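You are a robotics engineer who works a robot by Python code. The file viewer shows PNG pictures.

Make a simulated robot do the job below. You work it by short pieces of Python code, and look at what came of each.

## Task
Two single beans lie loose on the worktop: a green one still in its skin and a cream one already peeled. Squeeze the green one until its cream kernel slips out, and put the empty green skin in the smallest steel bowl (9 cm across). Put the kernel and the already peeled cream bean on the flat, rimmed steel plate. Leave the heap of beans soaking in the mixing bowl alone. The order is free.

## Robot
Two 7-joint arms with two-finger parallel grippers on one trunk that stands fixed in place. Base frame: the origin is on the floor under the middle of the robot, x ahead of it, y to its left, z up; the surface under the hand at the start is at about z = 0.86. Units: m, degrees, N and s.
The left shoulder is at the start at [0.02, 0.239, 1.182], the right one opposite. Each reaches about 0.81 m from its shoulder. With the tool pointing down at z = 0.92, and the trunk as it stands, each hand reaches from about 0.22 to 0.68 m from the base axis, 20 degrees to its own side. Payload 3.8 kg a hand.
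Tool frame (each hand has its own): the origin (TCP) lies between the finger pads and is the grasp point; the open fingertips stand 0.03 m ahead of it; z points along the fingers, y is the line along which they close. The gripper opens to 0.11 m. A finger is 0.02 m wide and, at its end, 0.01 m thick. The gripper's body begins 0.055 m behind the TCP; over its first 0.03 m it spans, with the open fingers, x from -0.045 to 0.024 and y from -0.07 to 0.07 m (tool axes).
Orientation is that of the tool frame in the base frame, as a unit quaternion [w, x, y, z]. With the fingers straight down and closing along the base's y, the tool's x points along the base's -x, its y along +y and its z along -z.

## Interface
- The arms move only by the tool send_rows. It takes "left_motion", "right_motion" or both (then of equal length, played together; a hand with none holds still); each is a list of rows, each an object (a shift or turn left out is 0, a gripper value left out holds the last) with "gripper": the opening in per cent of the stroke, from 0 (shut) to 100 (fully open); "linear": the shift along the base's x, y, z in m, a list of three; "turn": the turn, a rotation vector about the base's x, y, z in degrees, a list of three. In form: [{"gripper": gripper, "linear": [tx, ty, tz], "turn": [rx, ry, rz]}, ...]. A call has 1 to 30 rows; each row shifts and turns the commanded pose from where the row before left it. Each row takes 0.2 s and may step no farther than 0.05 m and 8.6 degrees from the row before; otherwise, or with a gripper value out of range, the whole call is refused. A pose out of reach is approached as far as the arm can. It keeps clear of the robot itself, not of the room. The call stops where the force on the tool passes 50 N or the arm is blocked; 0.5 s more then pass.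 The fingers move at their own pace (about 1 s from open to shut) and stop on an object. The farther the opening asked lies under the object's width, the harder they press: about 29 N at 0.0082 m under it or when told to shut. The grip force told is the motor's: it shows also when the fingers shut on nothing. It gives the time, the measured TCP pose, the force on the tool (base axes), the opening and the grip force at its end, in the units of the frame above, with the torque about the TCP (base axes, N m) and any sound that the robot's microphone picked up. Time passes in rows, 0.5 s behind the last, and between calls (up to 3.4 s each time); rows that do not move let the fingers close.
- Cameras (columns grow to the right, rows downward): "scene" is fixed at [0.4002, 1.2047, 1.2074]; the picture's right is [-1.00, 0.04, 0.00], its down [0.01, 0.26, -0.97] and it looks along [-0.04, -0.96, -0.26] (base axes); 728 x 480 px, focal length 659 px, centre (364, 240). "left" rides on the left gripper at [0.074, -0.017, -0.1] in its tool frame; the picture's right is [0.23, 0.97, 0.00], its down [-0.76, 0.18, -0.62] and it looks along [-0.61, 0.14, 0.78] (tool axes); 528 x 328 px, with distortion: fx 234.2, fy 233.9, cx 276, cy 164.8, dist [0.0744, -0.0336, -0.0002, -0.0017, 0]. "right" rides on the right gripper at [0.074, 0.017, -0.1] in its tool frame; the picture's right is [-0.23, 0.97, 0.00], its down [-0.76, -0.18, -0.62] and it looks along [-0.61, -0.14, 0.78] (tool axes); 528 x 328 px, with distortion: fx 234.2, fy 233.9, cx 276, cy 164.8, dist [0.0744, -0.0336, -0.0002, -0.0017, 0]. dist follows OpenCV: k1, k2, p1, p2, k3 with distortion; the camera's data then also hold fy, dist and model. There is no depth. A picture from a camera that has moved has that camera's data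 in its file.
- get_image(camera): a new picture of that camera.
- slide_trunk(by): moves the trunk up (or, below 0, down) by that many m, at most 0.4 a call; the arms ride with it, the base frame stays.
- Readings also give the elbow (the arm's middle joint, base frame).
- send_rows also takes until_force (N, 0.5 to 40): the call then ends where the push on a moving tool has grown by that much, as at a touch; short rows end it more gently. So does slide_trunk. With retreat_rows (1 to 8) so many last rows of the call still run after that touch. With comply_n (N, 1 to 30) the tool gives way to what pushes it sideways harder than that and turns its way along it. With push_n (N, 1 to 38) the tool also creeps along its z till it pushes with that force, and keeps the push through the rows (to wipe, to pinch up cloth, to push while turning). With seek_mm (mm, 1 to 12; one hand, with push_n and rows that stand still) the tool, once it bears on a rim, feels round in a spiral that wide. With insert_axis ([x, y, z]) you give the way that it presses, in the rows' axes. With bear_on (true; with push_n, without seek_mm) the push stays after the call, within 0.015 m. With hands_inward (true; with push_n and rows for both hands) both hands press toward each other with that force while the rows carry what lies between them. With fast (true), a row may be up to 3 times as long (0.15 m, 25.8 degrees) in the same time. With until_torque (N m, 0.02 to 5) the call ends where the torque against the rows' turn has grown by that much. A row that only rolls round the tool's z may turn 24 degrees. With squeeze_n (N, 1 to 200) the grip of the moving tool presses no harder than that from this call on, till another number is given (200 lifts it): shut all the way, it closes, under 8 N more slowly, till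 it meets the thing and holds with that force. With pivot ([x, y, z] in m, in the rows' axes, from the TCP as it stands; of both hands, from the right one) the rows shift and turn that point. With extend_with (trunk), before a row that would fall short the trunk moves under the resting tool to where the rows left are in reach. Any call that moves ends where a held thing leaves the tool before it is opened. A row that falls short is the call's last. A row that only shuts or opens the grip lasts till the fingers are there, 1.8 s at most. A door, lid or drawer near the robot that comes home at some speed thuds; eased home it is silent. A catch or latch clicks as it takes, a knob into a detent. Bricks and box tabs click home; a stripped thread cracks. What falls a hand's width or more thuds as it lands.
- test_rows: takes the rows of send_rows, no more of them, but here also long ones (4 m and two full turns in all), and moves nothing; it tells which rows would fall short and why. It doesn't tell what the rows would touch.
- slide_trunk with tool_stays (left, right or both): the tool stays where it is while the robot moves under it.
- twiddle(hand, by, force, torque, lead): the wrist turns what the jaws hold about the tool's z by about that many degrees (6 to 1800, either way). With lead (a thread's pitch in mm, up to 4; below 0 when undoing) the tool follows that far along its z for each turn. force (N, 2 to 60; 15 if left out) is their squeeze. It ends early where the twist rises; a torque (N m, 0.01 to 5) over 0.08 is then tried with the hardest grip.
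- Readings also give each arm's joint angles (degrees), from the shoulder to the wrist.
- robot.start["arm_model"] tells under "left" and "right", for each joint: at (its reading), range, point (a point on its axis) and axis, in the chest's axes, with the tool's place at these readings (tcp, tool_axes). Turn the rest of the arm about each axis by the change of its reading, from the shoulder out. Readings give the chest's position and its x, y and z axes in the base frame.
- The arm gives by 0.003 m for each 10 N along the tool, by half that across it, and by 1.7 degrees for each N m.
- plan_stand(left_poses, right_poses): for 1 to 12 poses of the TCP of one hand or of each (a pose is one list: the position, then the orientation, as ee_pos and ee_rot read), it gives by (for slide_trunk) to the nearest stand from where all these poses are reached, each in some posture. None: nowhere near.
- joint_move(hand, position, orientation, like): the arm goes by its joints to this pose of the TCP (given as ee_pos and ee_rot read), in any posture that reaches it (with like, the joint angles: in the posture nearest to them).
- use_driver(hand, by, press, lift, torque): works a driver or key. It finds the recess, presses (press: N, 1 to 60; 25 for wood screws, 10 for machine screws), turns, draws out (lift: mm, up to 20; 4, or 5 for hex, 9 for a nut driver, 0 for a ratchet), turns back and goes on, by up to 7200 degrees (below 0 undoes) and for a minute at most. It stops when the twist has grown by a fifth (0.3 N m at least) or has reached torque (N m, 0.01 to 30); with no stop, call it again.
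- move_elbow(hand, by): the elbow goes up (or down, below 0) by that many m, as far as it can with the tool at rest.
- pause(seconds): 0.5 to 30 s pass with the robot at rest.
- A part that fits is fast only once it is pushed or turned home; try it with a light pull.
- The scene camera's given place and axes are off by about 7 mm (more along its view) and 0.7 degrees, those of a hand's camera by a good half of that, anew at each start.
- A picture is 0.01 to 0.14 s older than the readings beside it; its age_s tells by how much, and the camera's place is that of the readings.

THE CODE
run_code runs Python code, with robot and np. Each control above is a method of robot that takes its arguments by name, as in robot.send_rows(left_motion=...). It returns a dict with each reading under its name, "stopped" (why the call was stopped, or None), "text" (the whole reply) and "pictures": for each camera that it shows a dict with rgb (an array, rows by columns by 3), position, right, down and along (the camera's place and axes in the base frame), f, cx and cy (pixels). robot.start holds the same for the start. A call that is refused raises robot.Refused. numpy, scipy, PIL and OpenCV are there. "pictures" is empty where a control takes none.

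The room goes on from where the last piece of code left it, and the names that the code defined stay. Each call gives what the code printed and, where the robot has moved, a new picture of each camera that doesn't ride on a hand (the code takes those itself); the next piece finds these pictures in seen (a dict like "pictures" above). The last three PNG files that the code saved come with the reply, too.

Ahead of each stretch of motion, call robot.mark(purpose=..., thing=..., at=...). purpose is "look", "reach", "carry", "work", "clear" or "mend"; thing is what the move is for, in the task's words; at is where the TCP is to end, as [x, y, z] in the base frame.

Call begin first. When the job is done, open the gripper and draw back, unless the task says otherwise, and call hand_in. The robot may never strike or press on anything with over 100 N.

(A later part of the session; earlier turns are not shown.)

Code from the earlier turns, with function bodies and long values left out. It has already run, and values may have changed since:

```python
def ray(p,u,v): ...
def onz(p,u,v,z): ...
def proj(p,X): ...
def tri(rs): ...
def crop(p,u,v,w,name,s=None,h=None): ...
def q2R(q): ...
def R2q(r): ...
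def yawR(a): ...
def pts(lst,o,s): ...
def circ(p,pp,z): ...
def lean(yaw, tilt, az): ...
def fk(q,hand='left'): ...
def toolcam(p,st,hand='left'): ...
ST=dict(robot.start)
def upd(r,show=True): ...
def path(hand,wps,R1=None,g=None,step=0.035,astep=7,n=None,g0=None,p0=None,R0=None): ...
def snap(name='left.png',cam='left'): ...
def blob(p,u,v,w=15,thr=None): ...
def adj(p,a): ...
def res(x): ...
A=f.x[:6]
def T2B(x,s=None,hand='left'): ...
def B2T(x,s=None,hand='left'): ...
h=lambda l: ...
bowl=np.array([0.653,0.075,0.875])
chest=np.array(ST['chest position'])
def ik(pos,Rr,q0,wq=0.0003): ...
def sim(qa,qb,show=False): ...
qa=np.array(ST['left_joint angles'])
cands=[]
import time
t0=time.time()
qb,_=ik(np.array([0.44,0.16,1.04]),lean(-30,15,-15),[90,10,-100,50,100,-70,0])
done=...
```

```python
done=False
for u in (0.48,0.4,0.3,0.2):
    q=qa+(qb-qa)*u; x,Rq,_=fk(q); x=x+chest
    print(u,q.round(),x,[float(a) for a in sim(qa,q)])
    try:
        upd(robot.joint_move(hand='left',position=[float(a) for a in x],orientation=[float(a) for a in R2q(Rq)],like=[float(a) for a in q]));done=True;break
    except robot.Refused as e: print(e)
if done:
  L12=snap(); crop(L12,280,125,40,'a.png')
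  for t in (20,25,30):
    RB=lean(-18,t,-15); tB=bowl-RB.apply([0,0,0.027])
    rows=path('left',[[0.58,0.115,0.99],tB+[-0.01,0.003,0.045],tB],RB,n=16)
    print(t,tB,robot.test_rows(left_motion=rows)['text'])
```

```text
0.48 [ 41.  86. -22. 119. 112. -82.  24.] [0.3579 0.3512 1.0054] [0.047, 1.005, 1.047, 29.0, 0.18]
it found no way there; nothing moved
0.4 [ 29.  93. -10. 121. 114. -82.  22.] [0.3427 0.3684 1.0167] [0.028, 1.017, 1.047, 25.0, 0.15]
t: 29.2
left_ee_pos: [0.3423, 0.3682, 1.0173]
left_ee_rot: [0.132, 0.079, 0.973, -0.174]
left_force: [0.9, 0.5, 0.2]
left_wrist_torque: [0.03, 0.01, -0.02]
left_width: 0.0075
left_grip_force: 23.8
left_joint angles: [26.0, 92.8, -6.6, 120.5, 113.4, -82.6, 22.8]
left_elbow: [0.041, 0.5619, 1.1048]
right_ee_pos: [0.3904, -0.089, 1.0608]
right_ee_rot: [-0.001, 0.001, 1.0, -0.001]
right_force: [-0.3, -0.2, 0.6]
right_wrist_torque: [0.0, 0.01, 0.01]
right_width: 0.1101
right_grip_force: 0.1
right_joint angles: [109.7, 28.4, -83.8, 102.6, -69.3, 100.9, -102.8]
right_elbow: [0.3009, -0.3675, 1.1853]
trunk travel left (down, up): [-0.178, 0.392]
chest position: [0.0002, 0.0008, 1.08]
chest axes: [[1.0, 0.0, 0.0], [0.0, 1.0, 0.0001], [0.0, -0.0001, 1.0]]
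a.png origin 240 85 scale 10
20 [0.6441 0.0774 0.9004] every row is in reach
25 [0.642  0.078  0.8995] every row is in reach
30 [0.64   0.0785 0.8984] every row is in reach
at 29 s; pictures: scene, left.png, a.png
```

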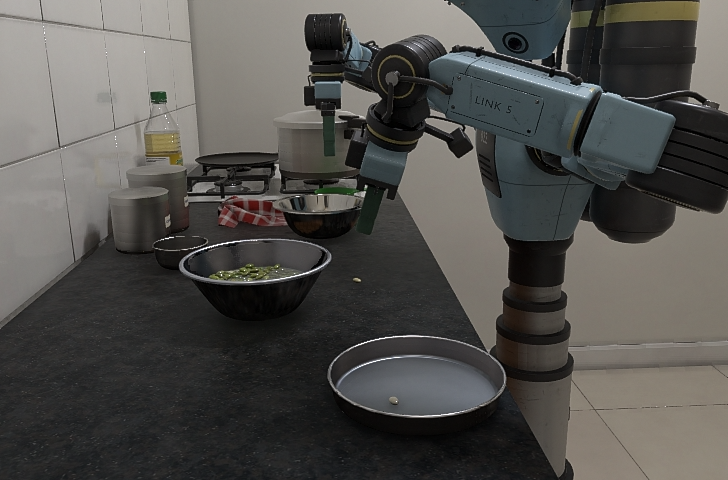

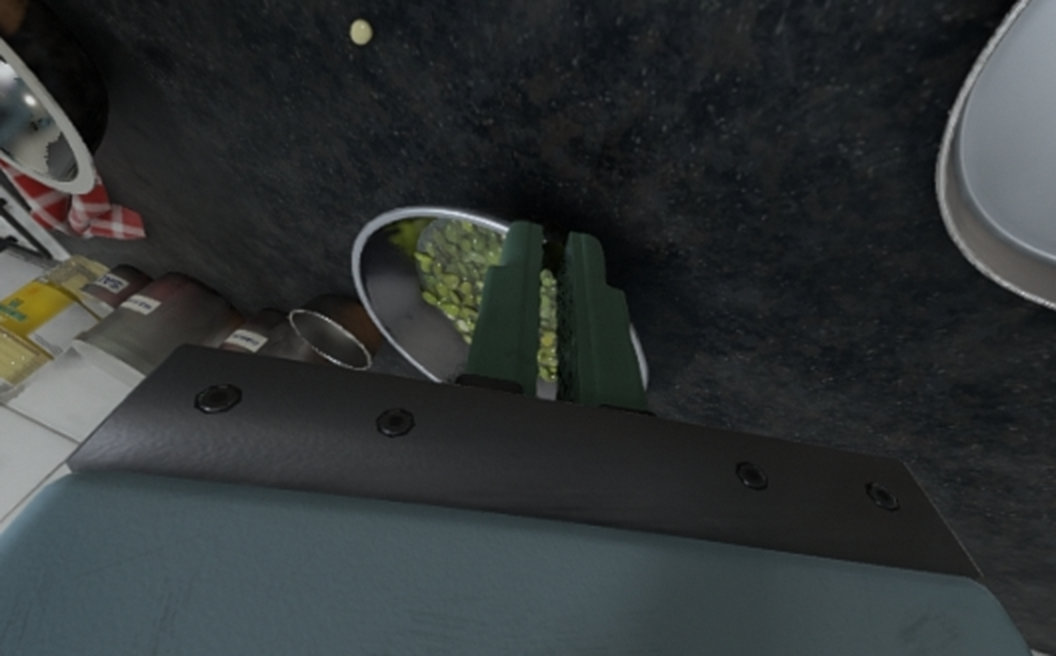

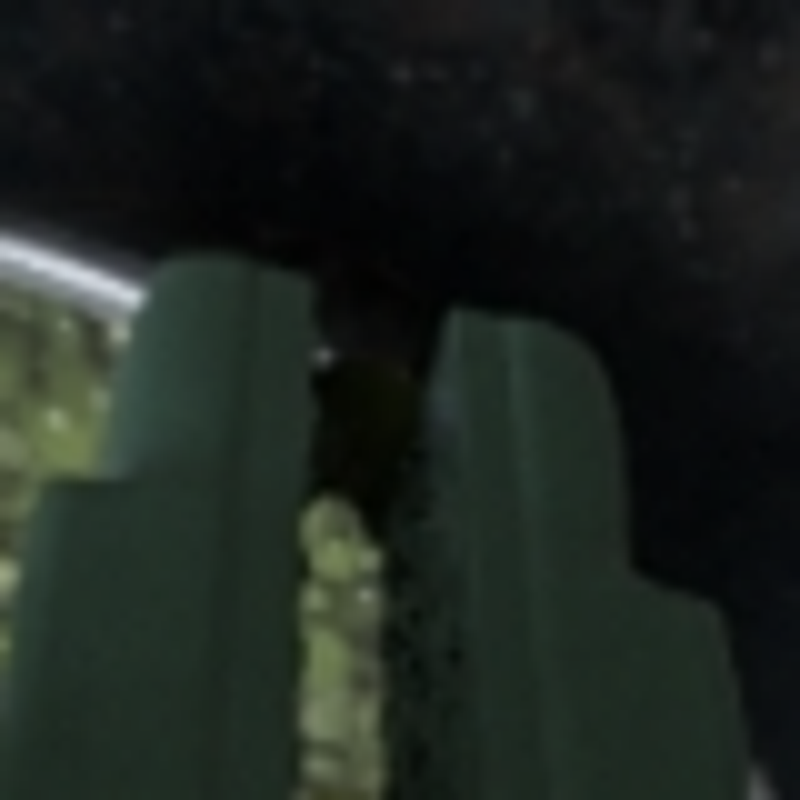

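```python
ck,mk=blob(L12,180,16,12);kern=onz(adj(L12,A),*ck,0.8625);print('kernel',kern)
RB=lean(-18,23,-15); tB=bowl-RB.apply([0,0,0.027])
for via in ([[0.43,0.21,1.015]],[[0.45,0.235,1.015]],[]):
    rows=path('left',via+[[0.57,0.108,0.995],tB+[-0.01,0.003,0.05]],RB,n=16)
    tx=robot.test_rows(left_motion=rows)['text'];print(via,tx)
    if tx.startswith('every'): break
assert tx.startswith('every')
robot.mark(purpose='carry',thing='empty green skin',at=[float(a) for a in tB])
upd(robot.send_rows(left_motion=rows))
L13=snap(); crop(L13,275,115,80,'a.png')
```

```text
kernel [0.354  0.1914 0.8625]
[[0.43, 0.21, 1.015]] every row is in reach
t: 32.9
left_ee_pos: [0.6326, 0.0796, 0.9474]
left_ee_rot: [0.197, 0.155, 0.968, -0.022]
left_force: [-0.3, -0.7, -1.2]
left_wrist_torque: [0.04, 0.0, -0.01]
left_width: 0.0075
left_grip_force: 23.1
left_joint angles: [80.9, 12.6, -62.9, 62.9, 58.9, -87.5, 25.2]
left_elbow: [0.3401, 0.2829, 1.0465]
right_ee_pos: [0.3903, -0.0888, 1.0608]
right_ee_rot: [-0.001, 0.001, 1.0, -0.001]
right_force: [0.1, -1.0, -0.1]
right_wrist_torque: [-0.01, 0.02, 0.0]
right_width: 0.1101
right_grip_force: 0.1
right_joint angles: [109.7, 28.4, -83.8, 102.6, -69.4, 100.9, -102.8]
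right_elbow: [0.3009, -0.3675, 1.1853]
left joints allow a turn about the tool's z of: [200.0, -180.0]
trunk travel left (down, up): [-0.178, 0.392]
chest position: [0.0002, 0.0009, 1.0803]
chest axes: [[1.0, 0.0, 0.0], [0.0, 1.0, 0.0], [0.0, 0.0, 1.0]]
a.png origin 195 35 scale 5
at 33 s; pictures: scene, left.png, a.png
```

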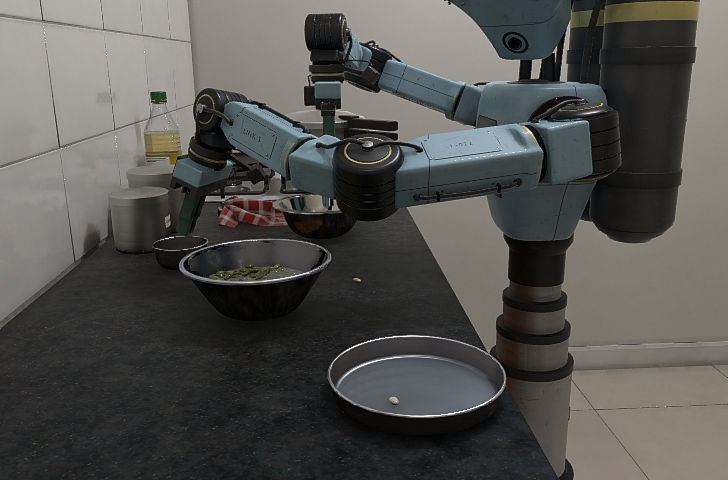

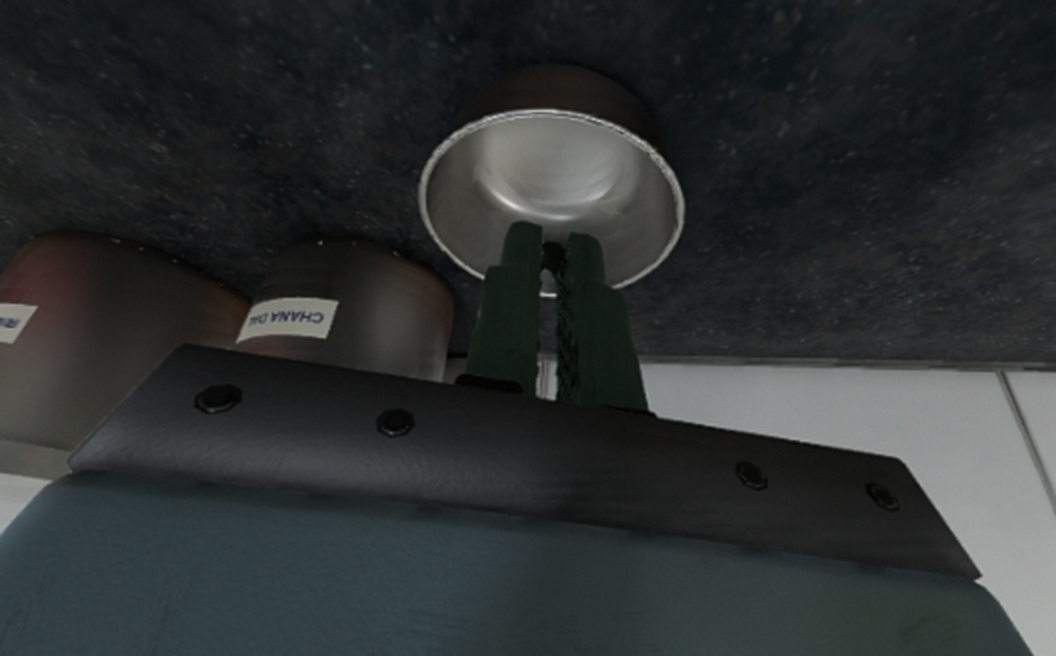

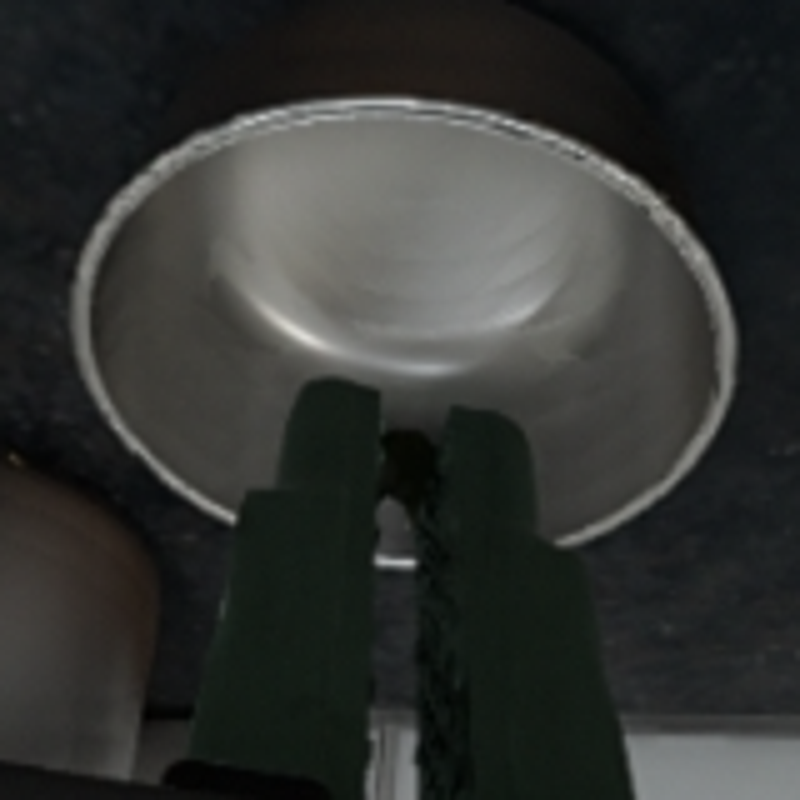

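```python
rb=pts([(82,310),(125,200),(240,127),(390,106),(560,145),(670,215),(728,350),(690,455),(600,530),(395,562),(200,500),(120,425)],(195,35),5)
for z in (0.893,0.897,0.90): print(z,circ(adj(L13,A),rb,z))
cc=circ(adj(L13,A),rb,0.897)[0]; assert np.linalg.norm(cc[:2]-bowl[:2])<0.012
tB=np.array([cc[0],cc[1],0.875])-RB.apply([0,0,0.027])
rows=path('left',[tB],None,n=5)
tx=robot.test_rows(left_motion=rows)['text'];print(tB,tx);assert tx.startswith('every')
robot.mark(purpose='carry',thing='empty green skin',at=[float(a) for a in tB])
r=upd(robot.send_rows(left_motion=rows));assert r['stopped'] is None
robot.mark(purpose='clear',thing='empty green skin',at=[float(a) for a in tB])
r=upd(robot.send_rows(left_motion=[{'gripper':24}]),False);print(r['left_width'],r['left_force'],r['stopped'])
L14=snap(); crop(L14,275,125,50,'a.png')
```

```text
0.893 (array([0.6583, 0.0738, 0.048 ]), np.float64(0.0002734410979553743))
0.897 (array([0.6538, 0.0746, 0.0465]), np.float64(0.0002644122294776829))
0.9 (array([0.6504, 0.0752, 0.0453]), np.float64(0.0002576405781194245))
[0.6436 0.0773 0.8999] every row is in reach
t: 34.4
left_ee_pos: [0.6434, 0.0801, 0.9009]
left_ee_rot: [0.198, 0.155, 0.968, -0.023]
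left_force: [-0.8, 0.3, -0.6]
left_wrist_torque: [-0.02, 0.02, 0.0]
left_width: 0.0075
left_grip_force: 23.4
left_joint angles: [77.2, 11.2, -63.9, 58.8, 56.5, -82.2, 23.4]
left_elbow: [0.3366, 0.2738, 1.0227]
right_ee_pos: [0.3903, -0.0889, 1.0608]
right_ee_rot: [-0.001, 0.001, 1.0, -0.001]
right_force: [-0.3, 0.0, 0.4]
right_wrist_torque: [-0.03, 0.03, -0.02]
right_width: 0.1101
right_grip_force: 0.1
right_joint angles: [109.7, 28.4, -83.8, 102.6, -69.4, 100.9, -102.8]
right_elbow: [0.3009, -0.3675, 1.1853]
left joints allow a turn about the tool's z of: [200.0, -180.0]
trunk travel left (down, up): [-0.178, 0.392]
chest position: [0.0002, 0.0009, 1.0803]
chest axes: [[1.0, 0.0, 0.0], [0.0, 1.0, 0.0], [0.0, 0.0, 1.0]]
0.0264 [-1.6, 0.3, -0.1] None
a.png origin 225 75 scale 8
at 35 s; pictures: scene, left.png, a.png
```

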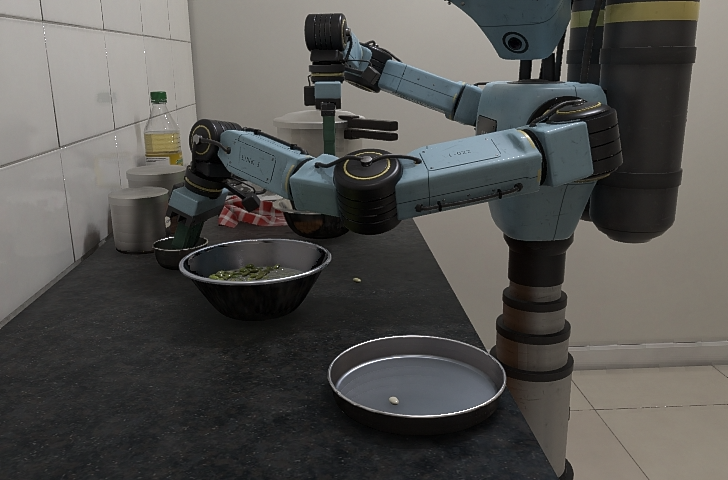

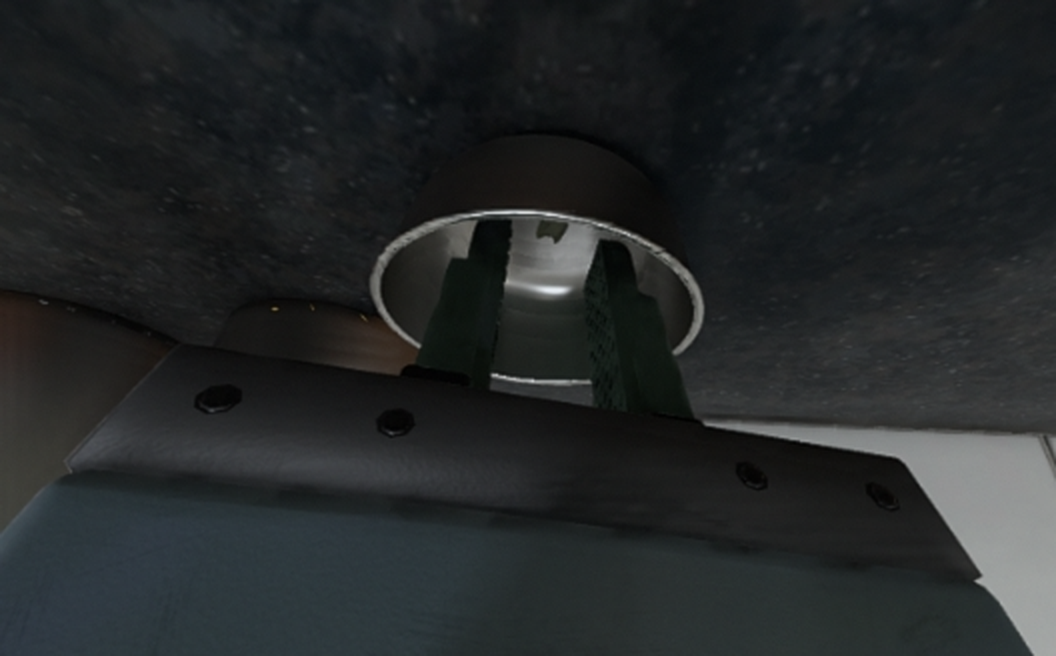

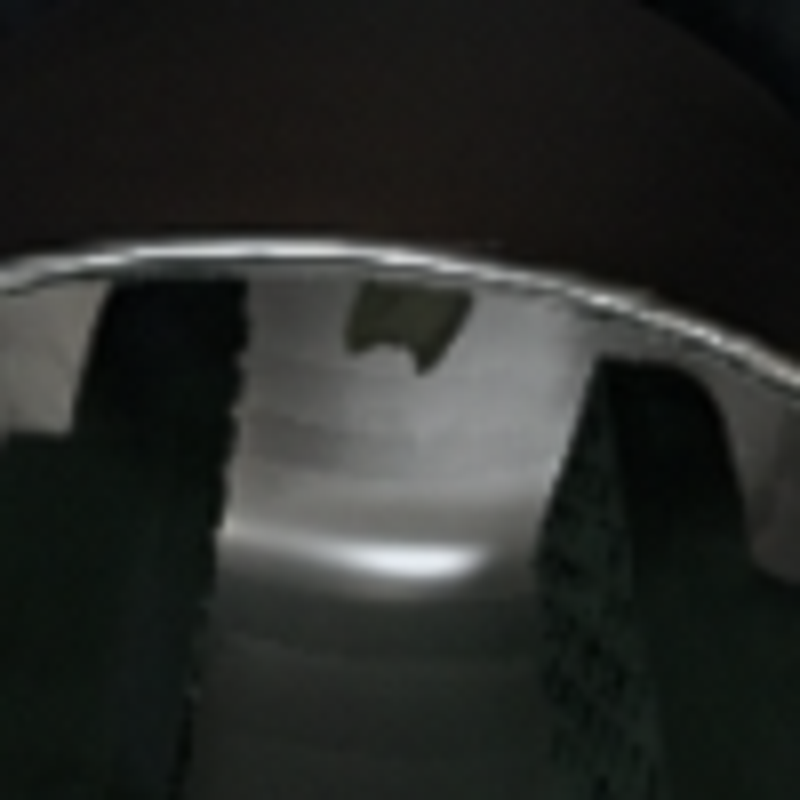

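```python
def axis_of(p,c,m,z=0.8625):
    La=adj(p,A);Xs=np.array([onz(La,u,v,z) for u,v in m])[:,:2];C=np.cov(Xs.T)
    d=ray(La,*c)[1];k=d[:2]/d[2];w,V=np.linalg.eigh(C-np.outer(k,k)*0.003**2/4)
    return 4*np.sqrt(w),(np.degrees(np.arctan2(V[1,1],V[0,1]))+90)%180-90
print(axis_of(L12,ck,mk))
p=np.array(ST['left_ee_pos']);RK=yawR(-54)
k0=np.array([kern[0],kern[1]+0.001,0.922])
rows=path('left',[p+[-0.012,0.003,0.04],[0.56,0.098,0.972],[0.43,0.143,0.968],k0+[0.006,-0.005,0.022],k0],RK,n=16)
rows2=path('left',[k0-[0,0,0.032]],None,n=2,p0=k0,R0=RK)
rows3=path('left',[k0,[0.33,0.31,0.955],[0.308,0.47,0.955],[0.299,0.535,0.93],[0.298,0.543,0.897]],yawR(-20),n=12,p0=k0-[0,0,0.032],R0=RK)
print(robot.test_rows(left_motion=rows+rows2+rows3)['text'])
for q3 in (-60,-90,-120):
    q,e=ik(k0-[0,0,0.032],RK,[80,45,q3,120,80,-80,20]);print(q.round(),e,fk(q)[2][3]+chest)
```

```text
(array([0.0093, 0.015 ]), np.float64(-48.20378473612132))
every row is in reach
[  76.   50.  -74.  126.   85. -100.   20.] 4.7662786757959636e-05 [0.2453 0.4669 1.0325]
[ 88.  51. -88. 126.  89. -91.  21.] 4.0554008646565484e-05 [0.2461 0.4712 1.0735]
[ 100.   50. -102.  126.   93.  -83.   20.] 5.826081218149745e-05 [0.246  0.469  1.1151]
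at 36 s; pictures: scene
```

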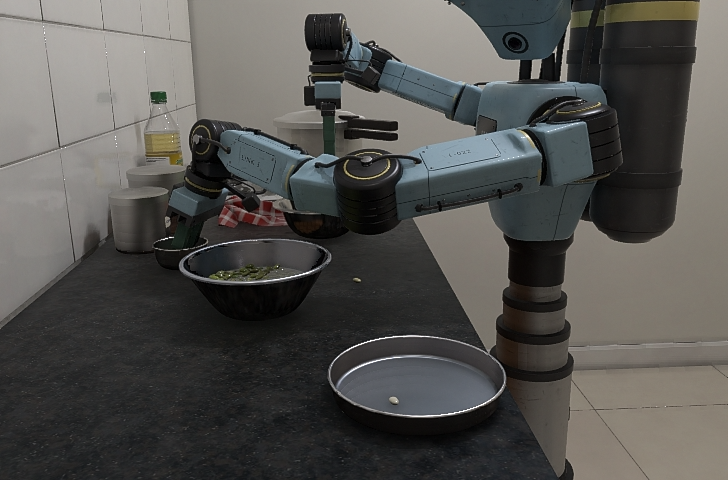

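```python
RK=yawR(-50)
rows=path('left',[p+[-0.012,0.003,0.04],[0.56,0.098,0.972],[0.43,0.143,0.968],k0+[0.006,-0.005,0.022],k0],RK,n=16)
tx=robot.test_rows(left_motion=rows)['text'];assert tx.startswith('every'),tx
robot.mark(purpose='reach',thing='cream kernel',at=[float(kern[0]),float(kern[1]),0.89])
upd(robot.send_rows(left_motion=rows))
L15=snap(); crop(L15,275,110,40,'a.png')
c15,m15=blob(L15,*proj(adj(L15,A),kern)[0],16,thr=65);kern2=onz(adj(L15,A),*c15,0.8625);print(kern2,B2T(kern2),axis_of(L15,c15,m15))
```

```text
t: 39.2
left_ee_pos: [0.3553, 0.1926, 0.9218]
left_ee_rot: [-0.001, 0.422, 0.907, 0.0]
left_force: [0.3, -0.4, 1.1]
left_wrist_torque: [0.0, -0.03, -0.03]
left_width: 0.0264
left_grip_force: 0.0
left_joint angles: [80.5, 49.3, -72.8, 124.9, 90.8, -101.8, 24.9]
left_elbow: [0.2483, 0.4663, 1.0498]
right_ee_pos: [0.3903, -0.0888, 1.0607]
right_ee_rot: [-0.001, 0.001, 1.0, -0.001]
right_force: [-0.8, -0.5, -0.9]
right_wrist_torque: [0.0, 0.01, -0.03]
right_width: 0.1101
right_grip_force: 0.0
right_joint angles: [109.7, 28.4, -83.9, 102.7, -69.4, 100.9, -102.8]
right_elbow: [0.3009, -0.3675, 1.1853]
left joints allow a turn about the tool's z of: [190.0, -140.0]
trunk travel left (down, up): [-0.178, 0.392]
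chest position: [-0.0005, -0.0011, 1.0805]
chest axes: [[1.0, 0.0, 0.0], [0.0, 1.0, -0.0001], [0.0, 0.0001, 1.0]]
a.png origin 235 70 scale 10
[0.3528 0.1933 0.8625] [ 0.002  -0.0014  0.0593] (array([0.0096, 0.0155]), np.float64(-54.314465872185565))
at 39 s; pictures: scene, left.png, a.png
```

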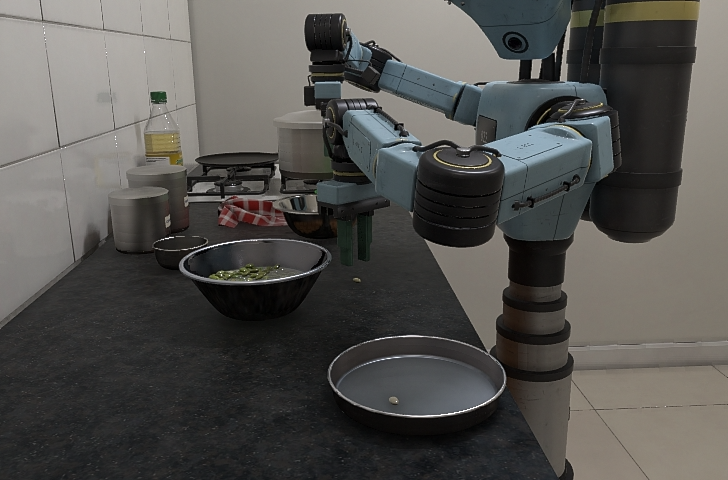

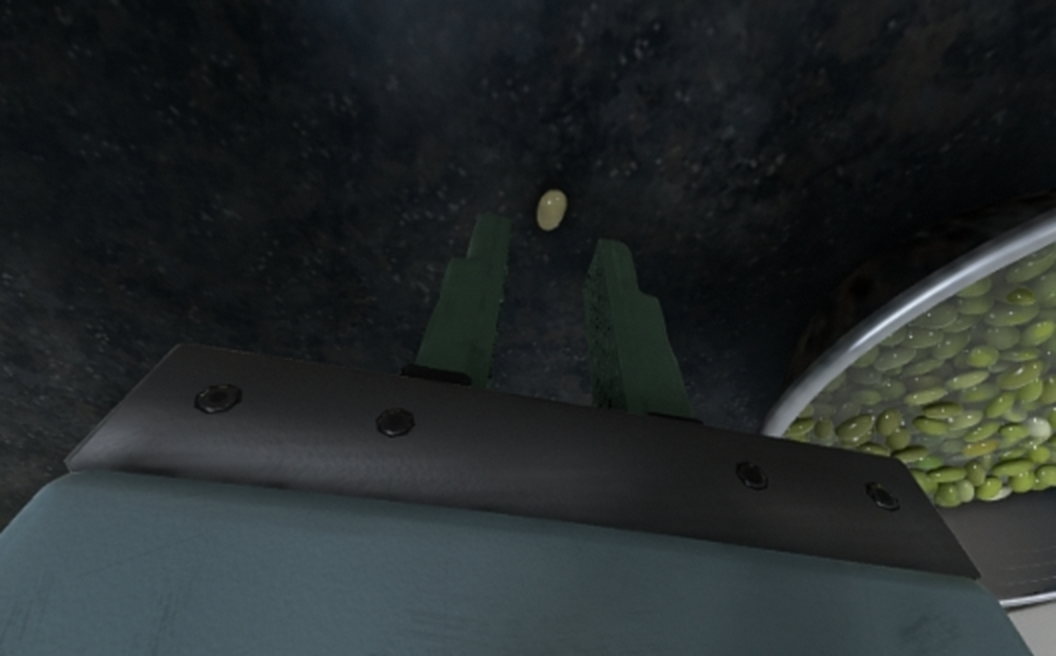

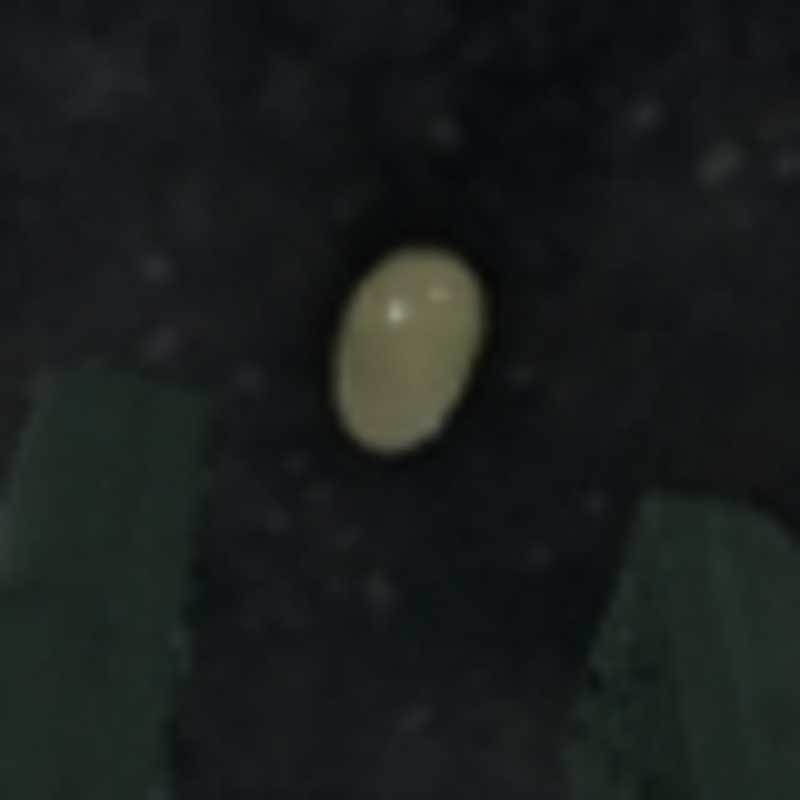

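```python
RK=yawR(-54); tk=kern2+RK.apply([0,0.0007,0])
robot.mark(purpose='reach',thing='cream kernel',at=[float(tk[0]),float(tk[1]),0.89])
rows=path('left',[[tk[0],tk[1],0.894]],RK,n=6,g=20)+[{'linear':[0,0,-0.001]}]*8
tx=robot.test_rows(left_motion=rows)['text'];assert tx.startswith('every'),tx
r=upd(robot.send_rows(left_motion=rows,until_force=3),False);print(r['left_ee_pos'],r['left_force'],r['stopped'])
L16=snap(); crop(L16,275,125,40,'a.png')
c16,m16=blob(L16,275,130,16,thr=55);kt=B2T(onz(adj(L16,A),*c16,0.8625));print(c16,kt)
if abs(kt[0])<0.004 and abs(kt[1])<0.0035 and ST['left_ee_pos'][2]<0.8915:
    r=upd(robot.send_rows(left_motion=[{'linear':[0,0,0.0003]},{'gripper':6.6}],squeeze_n=5),False);print(r['left_width'],r['left_grip_force'],r['stopped'])
    L17=snap(); crop(L17,275,125,40,'b.png')
```

```text
[0.3524, 0.1928, 0.8906] [0.0, 0.2, 0.1] stopped in row 14 (left hand): the force on the tool changed by as much as was asked; the commanded pose now lies on the row's line, as far along as the tool got
a.png origin 235 85 scale 10
[276.7707 129.3854] [0.0017 0.0014 0.0281]
0.0089 12.5 None
b.png origin 235 85 scale 10
at 44 s; pictures: scene, a.png, left.png, b.png
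```

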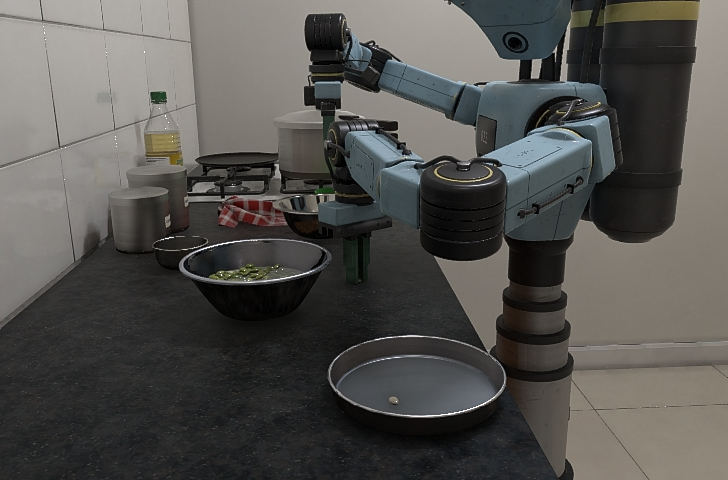

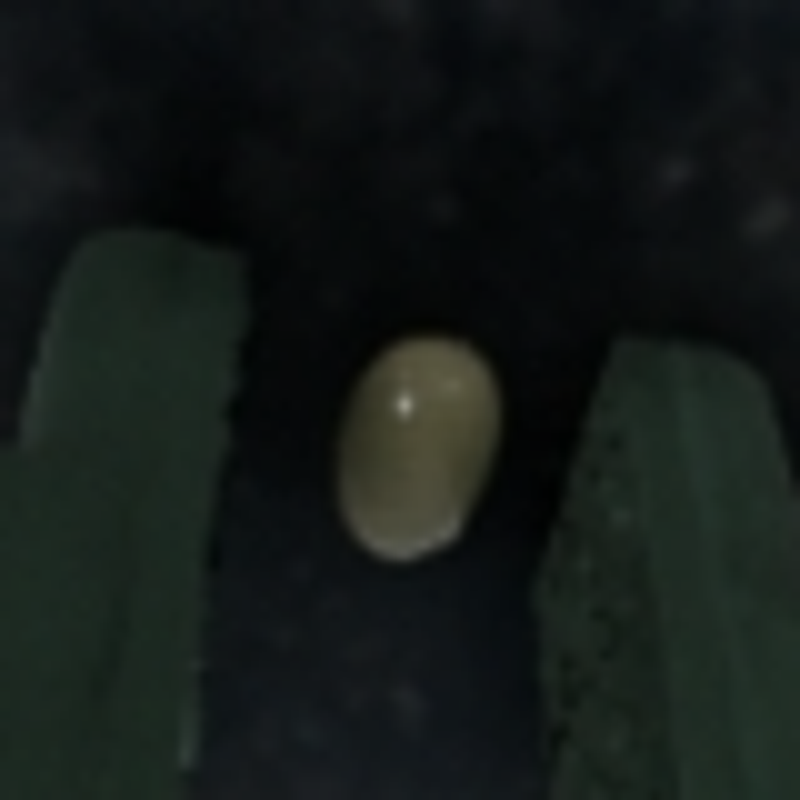

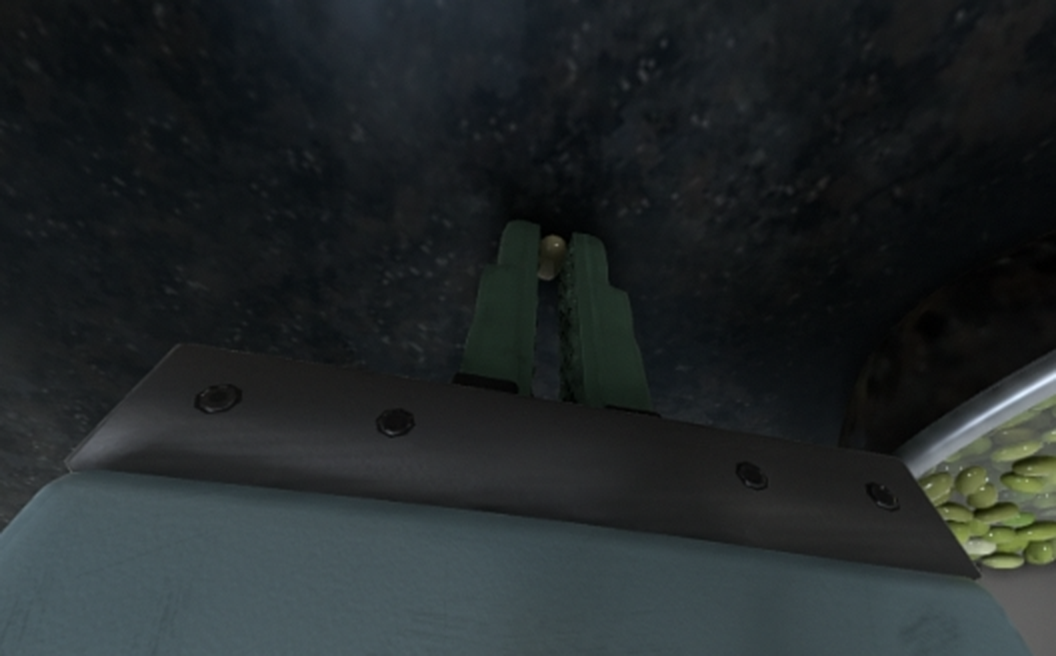

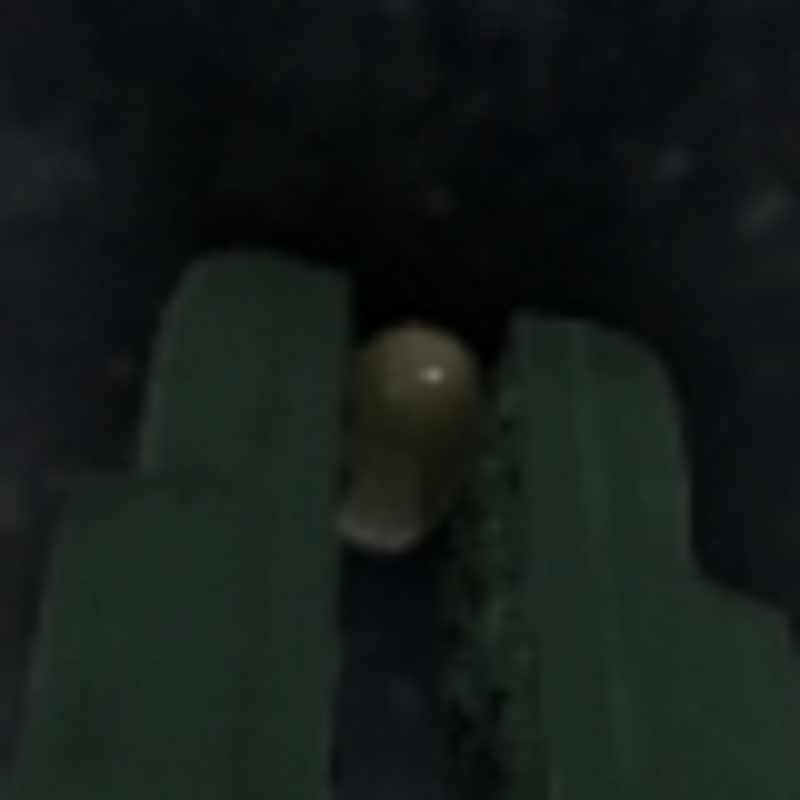

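```python
p=np.array(ST['left_ee_pos'])
rows=path('left',[p+[-0.002,0.003,0.03],[0.325,0.30,0.955],[0.312,0.46,0.955],[0.308,0.532,0.93],[0.308,0.54,0.896]],yawR(-20),n=19)
tx=robot.test_rows(left_motion=rows)['text'];assert tx.startswith('every'),tx
robot.mark(purpose='carry',thing='cream kernel',at=[0.308,0.54,0.895])
upd(robot.send_rows(left_motion=rows))
L18=snap(); crop(L18,275,125,40,'a.png')
```

```text
t: 48.0
left_ee_pos: [0.3077, 0.5391, 0.8963]
left_ee_rot: [0.002, 0.174, 0.985, 0.002]
left_force: [0.1, -0.1, -0.5]
left_wrist_torque: [0.03, 0.0, 0.01]
left_width: 0.0088
left_grip_force: 12.3
left_joint angles: [68.3, 97.8, -70.0, 107.4, 92.0, -87.5, -9.8]
left_elbow: [0.0094, 0.5607, 1.0958]
right_ee_pos: [0.3903, -0.089, 1.0608]
right_ee_rot: [-0.001, 0.001, 1.0, -0.001]
right_force: [0.1, 0.8, 0.2]
right_wrist_torque: [-0.03, -0.01, 0.03]
right_width: 0.1101
right_grip_force: 0.1
right_joint angles: [109.7, 28.4, -83.8, 102.7, -69.4, 100.9, -102.8]
right_elbow: [0.3009, -0.3675, 1.1853]
left joints allow a turn about the tool's z of: [160.0, -180.0]
trunk travel left (down, up): [-0.178, 0.392]
chest position: [-0.0005, -0.0013, 1.0805]
chest axes: [[1.0, 0.0, 0.0], [0.0, 1.0, 0.0001], [0.0, -0.0001, 1.0]]
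a.png origin 235 85 scale 10
at 48 s; pictures: scene, left.png, a.png
```

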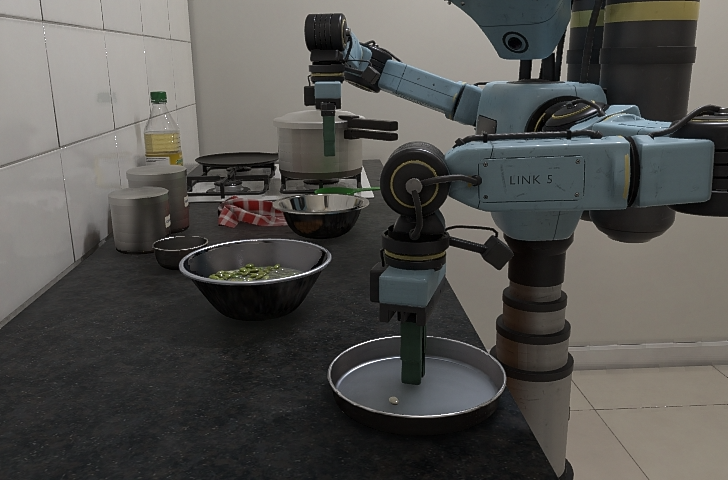

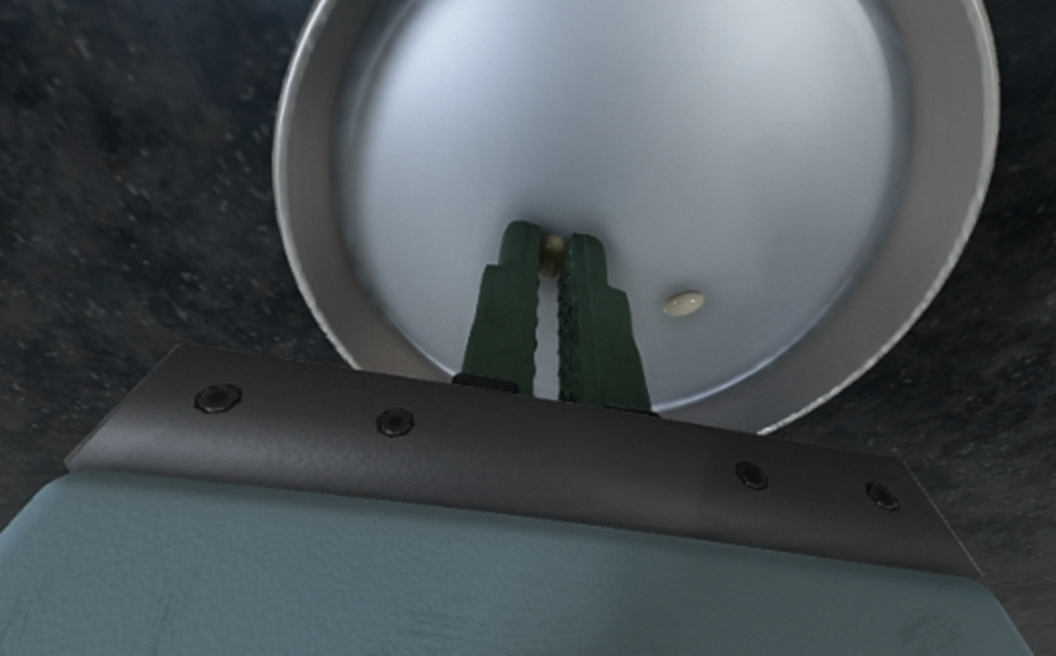

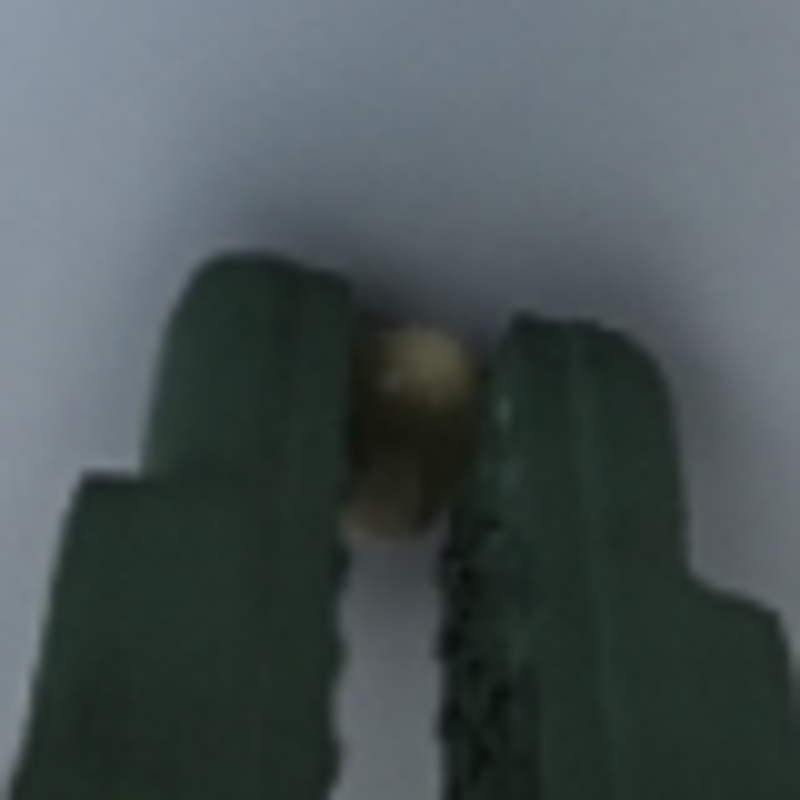

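```python
r=upd(robot.send_rows(left_motion=[{'linear':[0,0,-0.0025]},{'gripper':24}]),False);print(r['left_ee_pos'],r['left_width'],r['left_force'],r['stopped'])
p=np.array(ST['left_ee_pos']);end=[0.33,0.53,1.02]
rows=path('left',[p+[0,0,0.04],end],None,n=7)
for w in rows[3:]: w['gripper']=100.0
tx=robot.test_rows(left_motion=rows)['text'];assert tx.startswith('every'),tx
robot.mark(purpose='clear',thing='cream kernel',at=end)
upd(robot.send_rows(left_motion=rows))
L19=snap();R19=snap('right.png','right')
S19=robot.get_image(camera='scene')['pictures']['scene'];crop(S19,415,385,100,'a.png',h=60)
```

```text
[0.3077, 0.5407, 0.8932] 0.0265 [0.2, -0.1, -0.3] None
t: 50.6
left_ee_pos: [0.3306, 0.5298, 1.0191]
left_ee_rot: [0.002, 0.174, 0.985, 0.003]
left_force: [0.1, 0.1, -0.3]
left_wrist_torque: [-0.04, -0.05, 0.0]
left_width: 0.1097
left_grip_force: 0.1
left_joint angles: [81.2, 88.2, -57.8, 100.3, 93.8, -112.9, -7.3]
left_elbow: [0.0536, 0.5581, 1.0908]
right_ee_pos: [0.3901, -0.0889, 1.0608]
right_ee_rot: [-0.001, 0.001, 1.0, -0.001]
right_force: [0.1, 0.7, 0.0]
right_wrist_torque: [-0.01, 0.01, -0.01]
right_width: 0.1101
right_grip_force: 0.1
right_joint angles: [109.7, 28.4, -83.8, 102.6, -69.3, 100.9, -102.8]
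right_elbow: [0.3009, -0.3675, 1.1853]
left joints allow a turn about the tool's z of: [160.0, -180.0]
trunk travel left (down, up): [-0.178, 0.392]
chest position: [-0.0007, -0.0012, 1.08]
chest axes: [[1.0, 0.0, 0.0002], [0.0, 1.0, 0.0], [-0.0002, 0.0, 1.0]]
a.png origin 315 325 scale 4
at 51 s; pictures: scene, left.png, right.png, a.png
```

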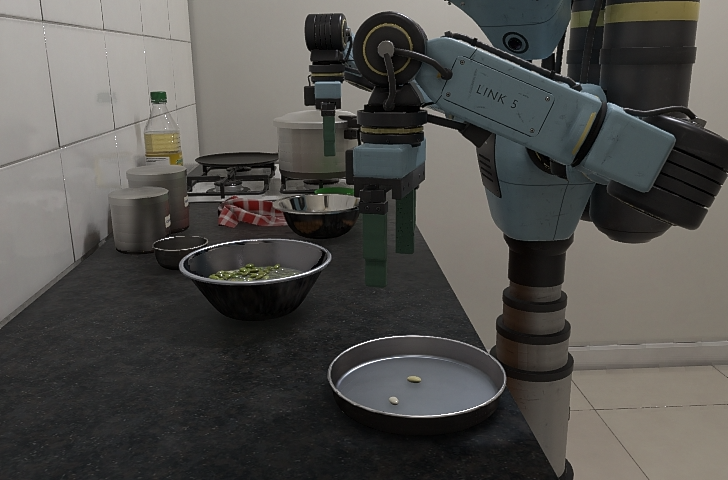

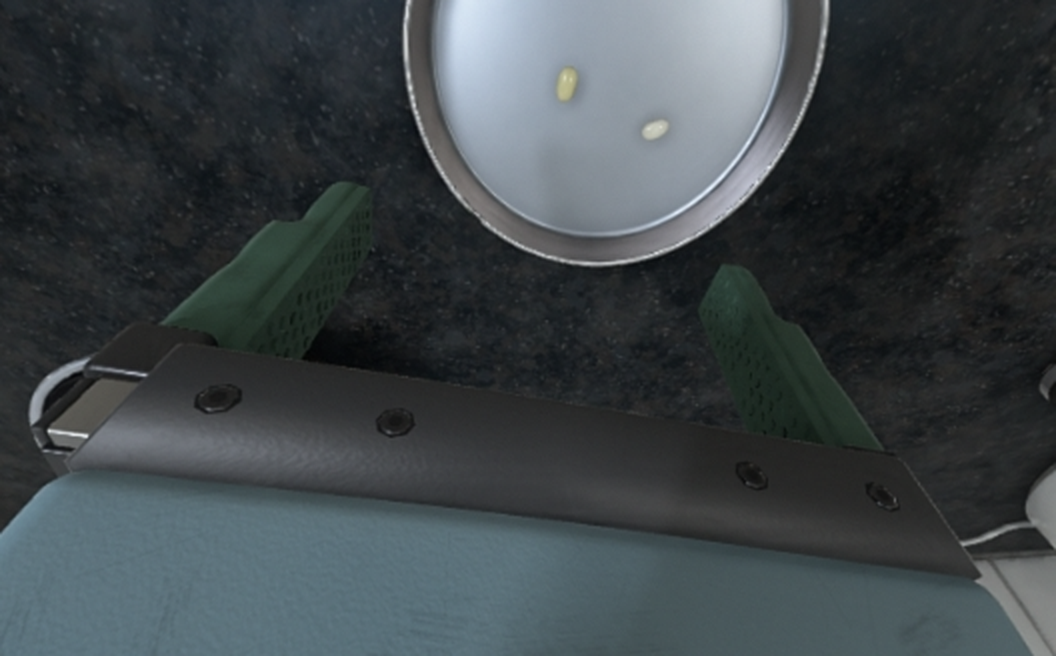

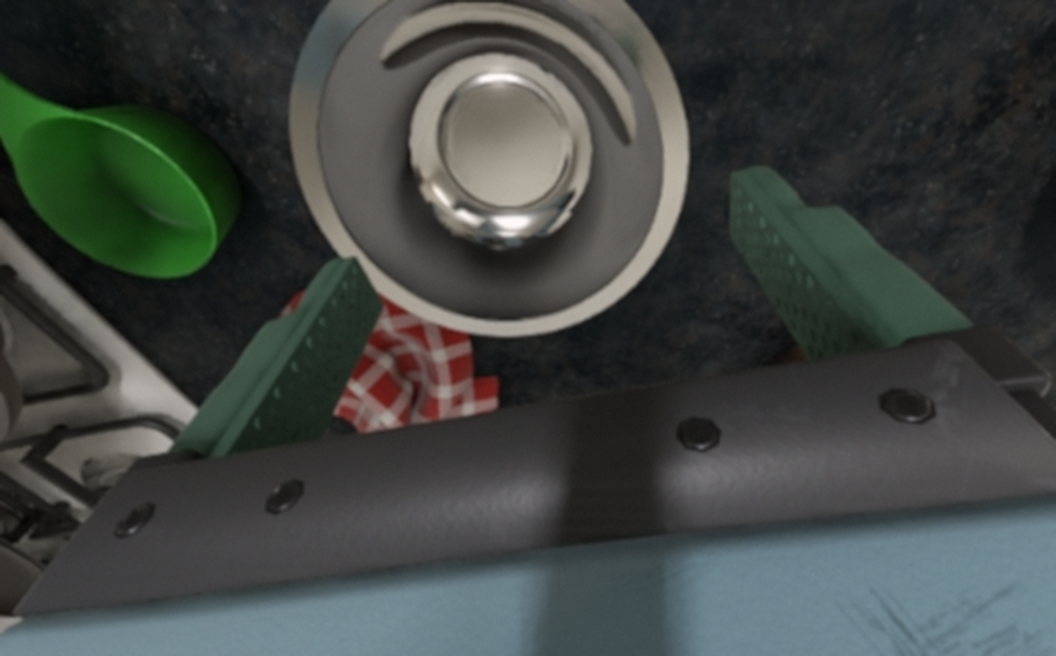

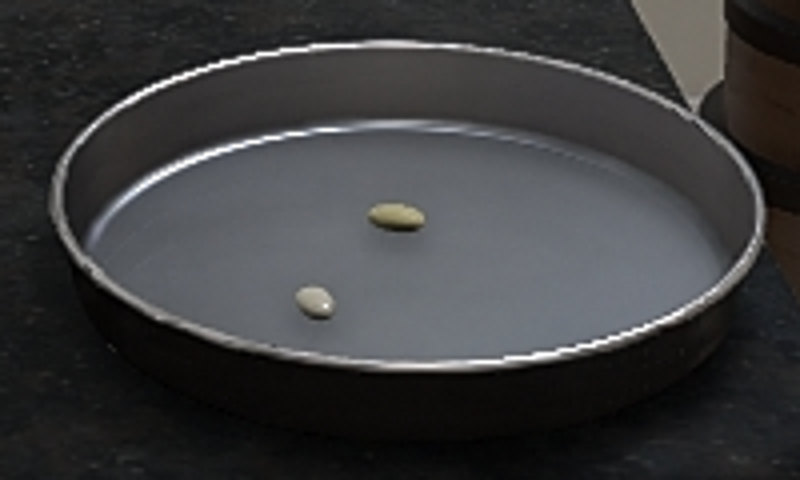

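Request:
hand_in()

```text
Handed in.
```

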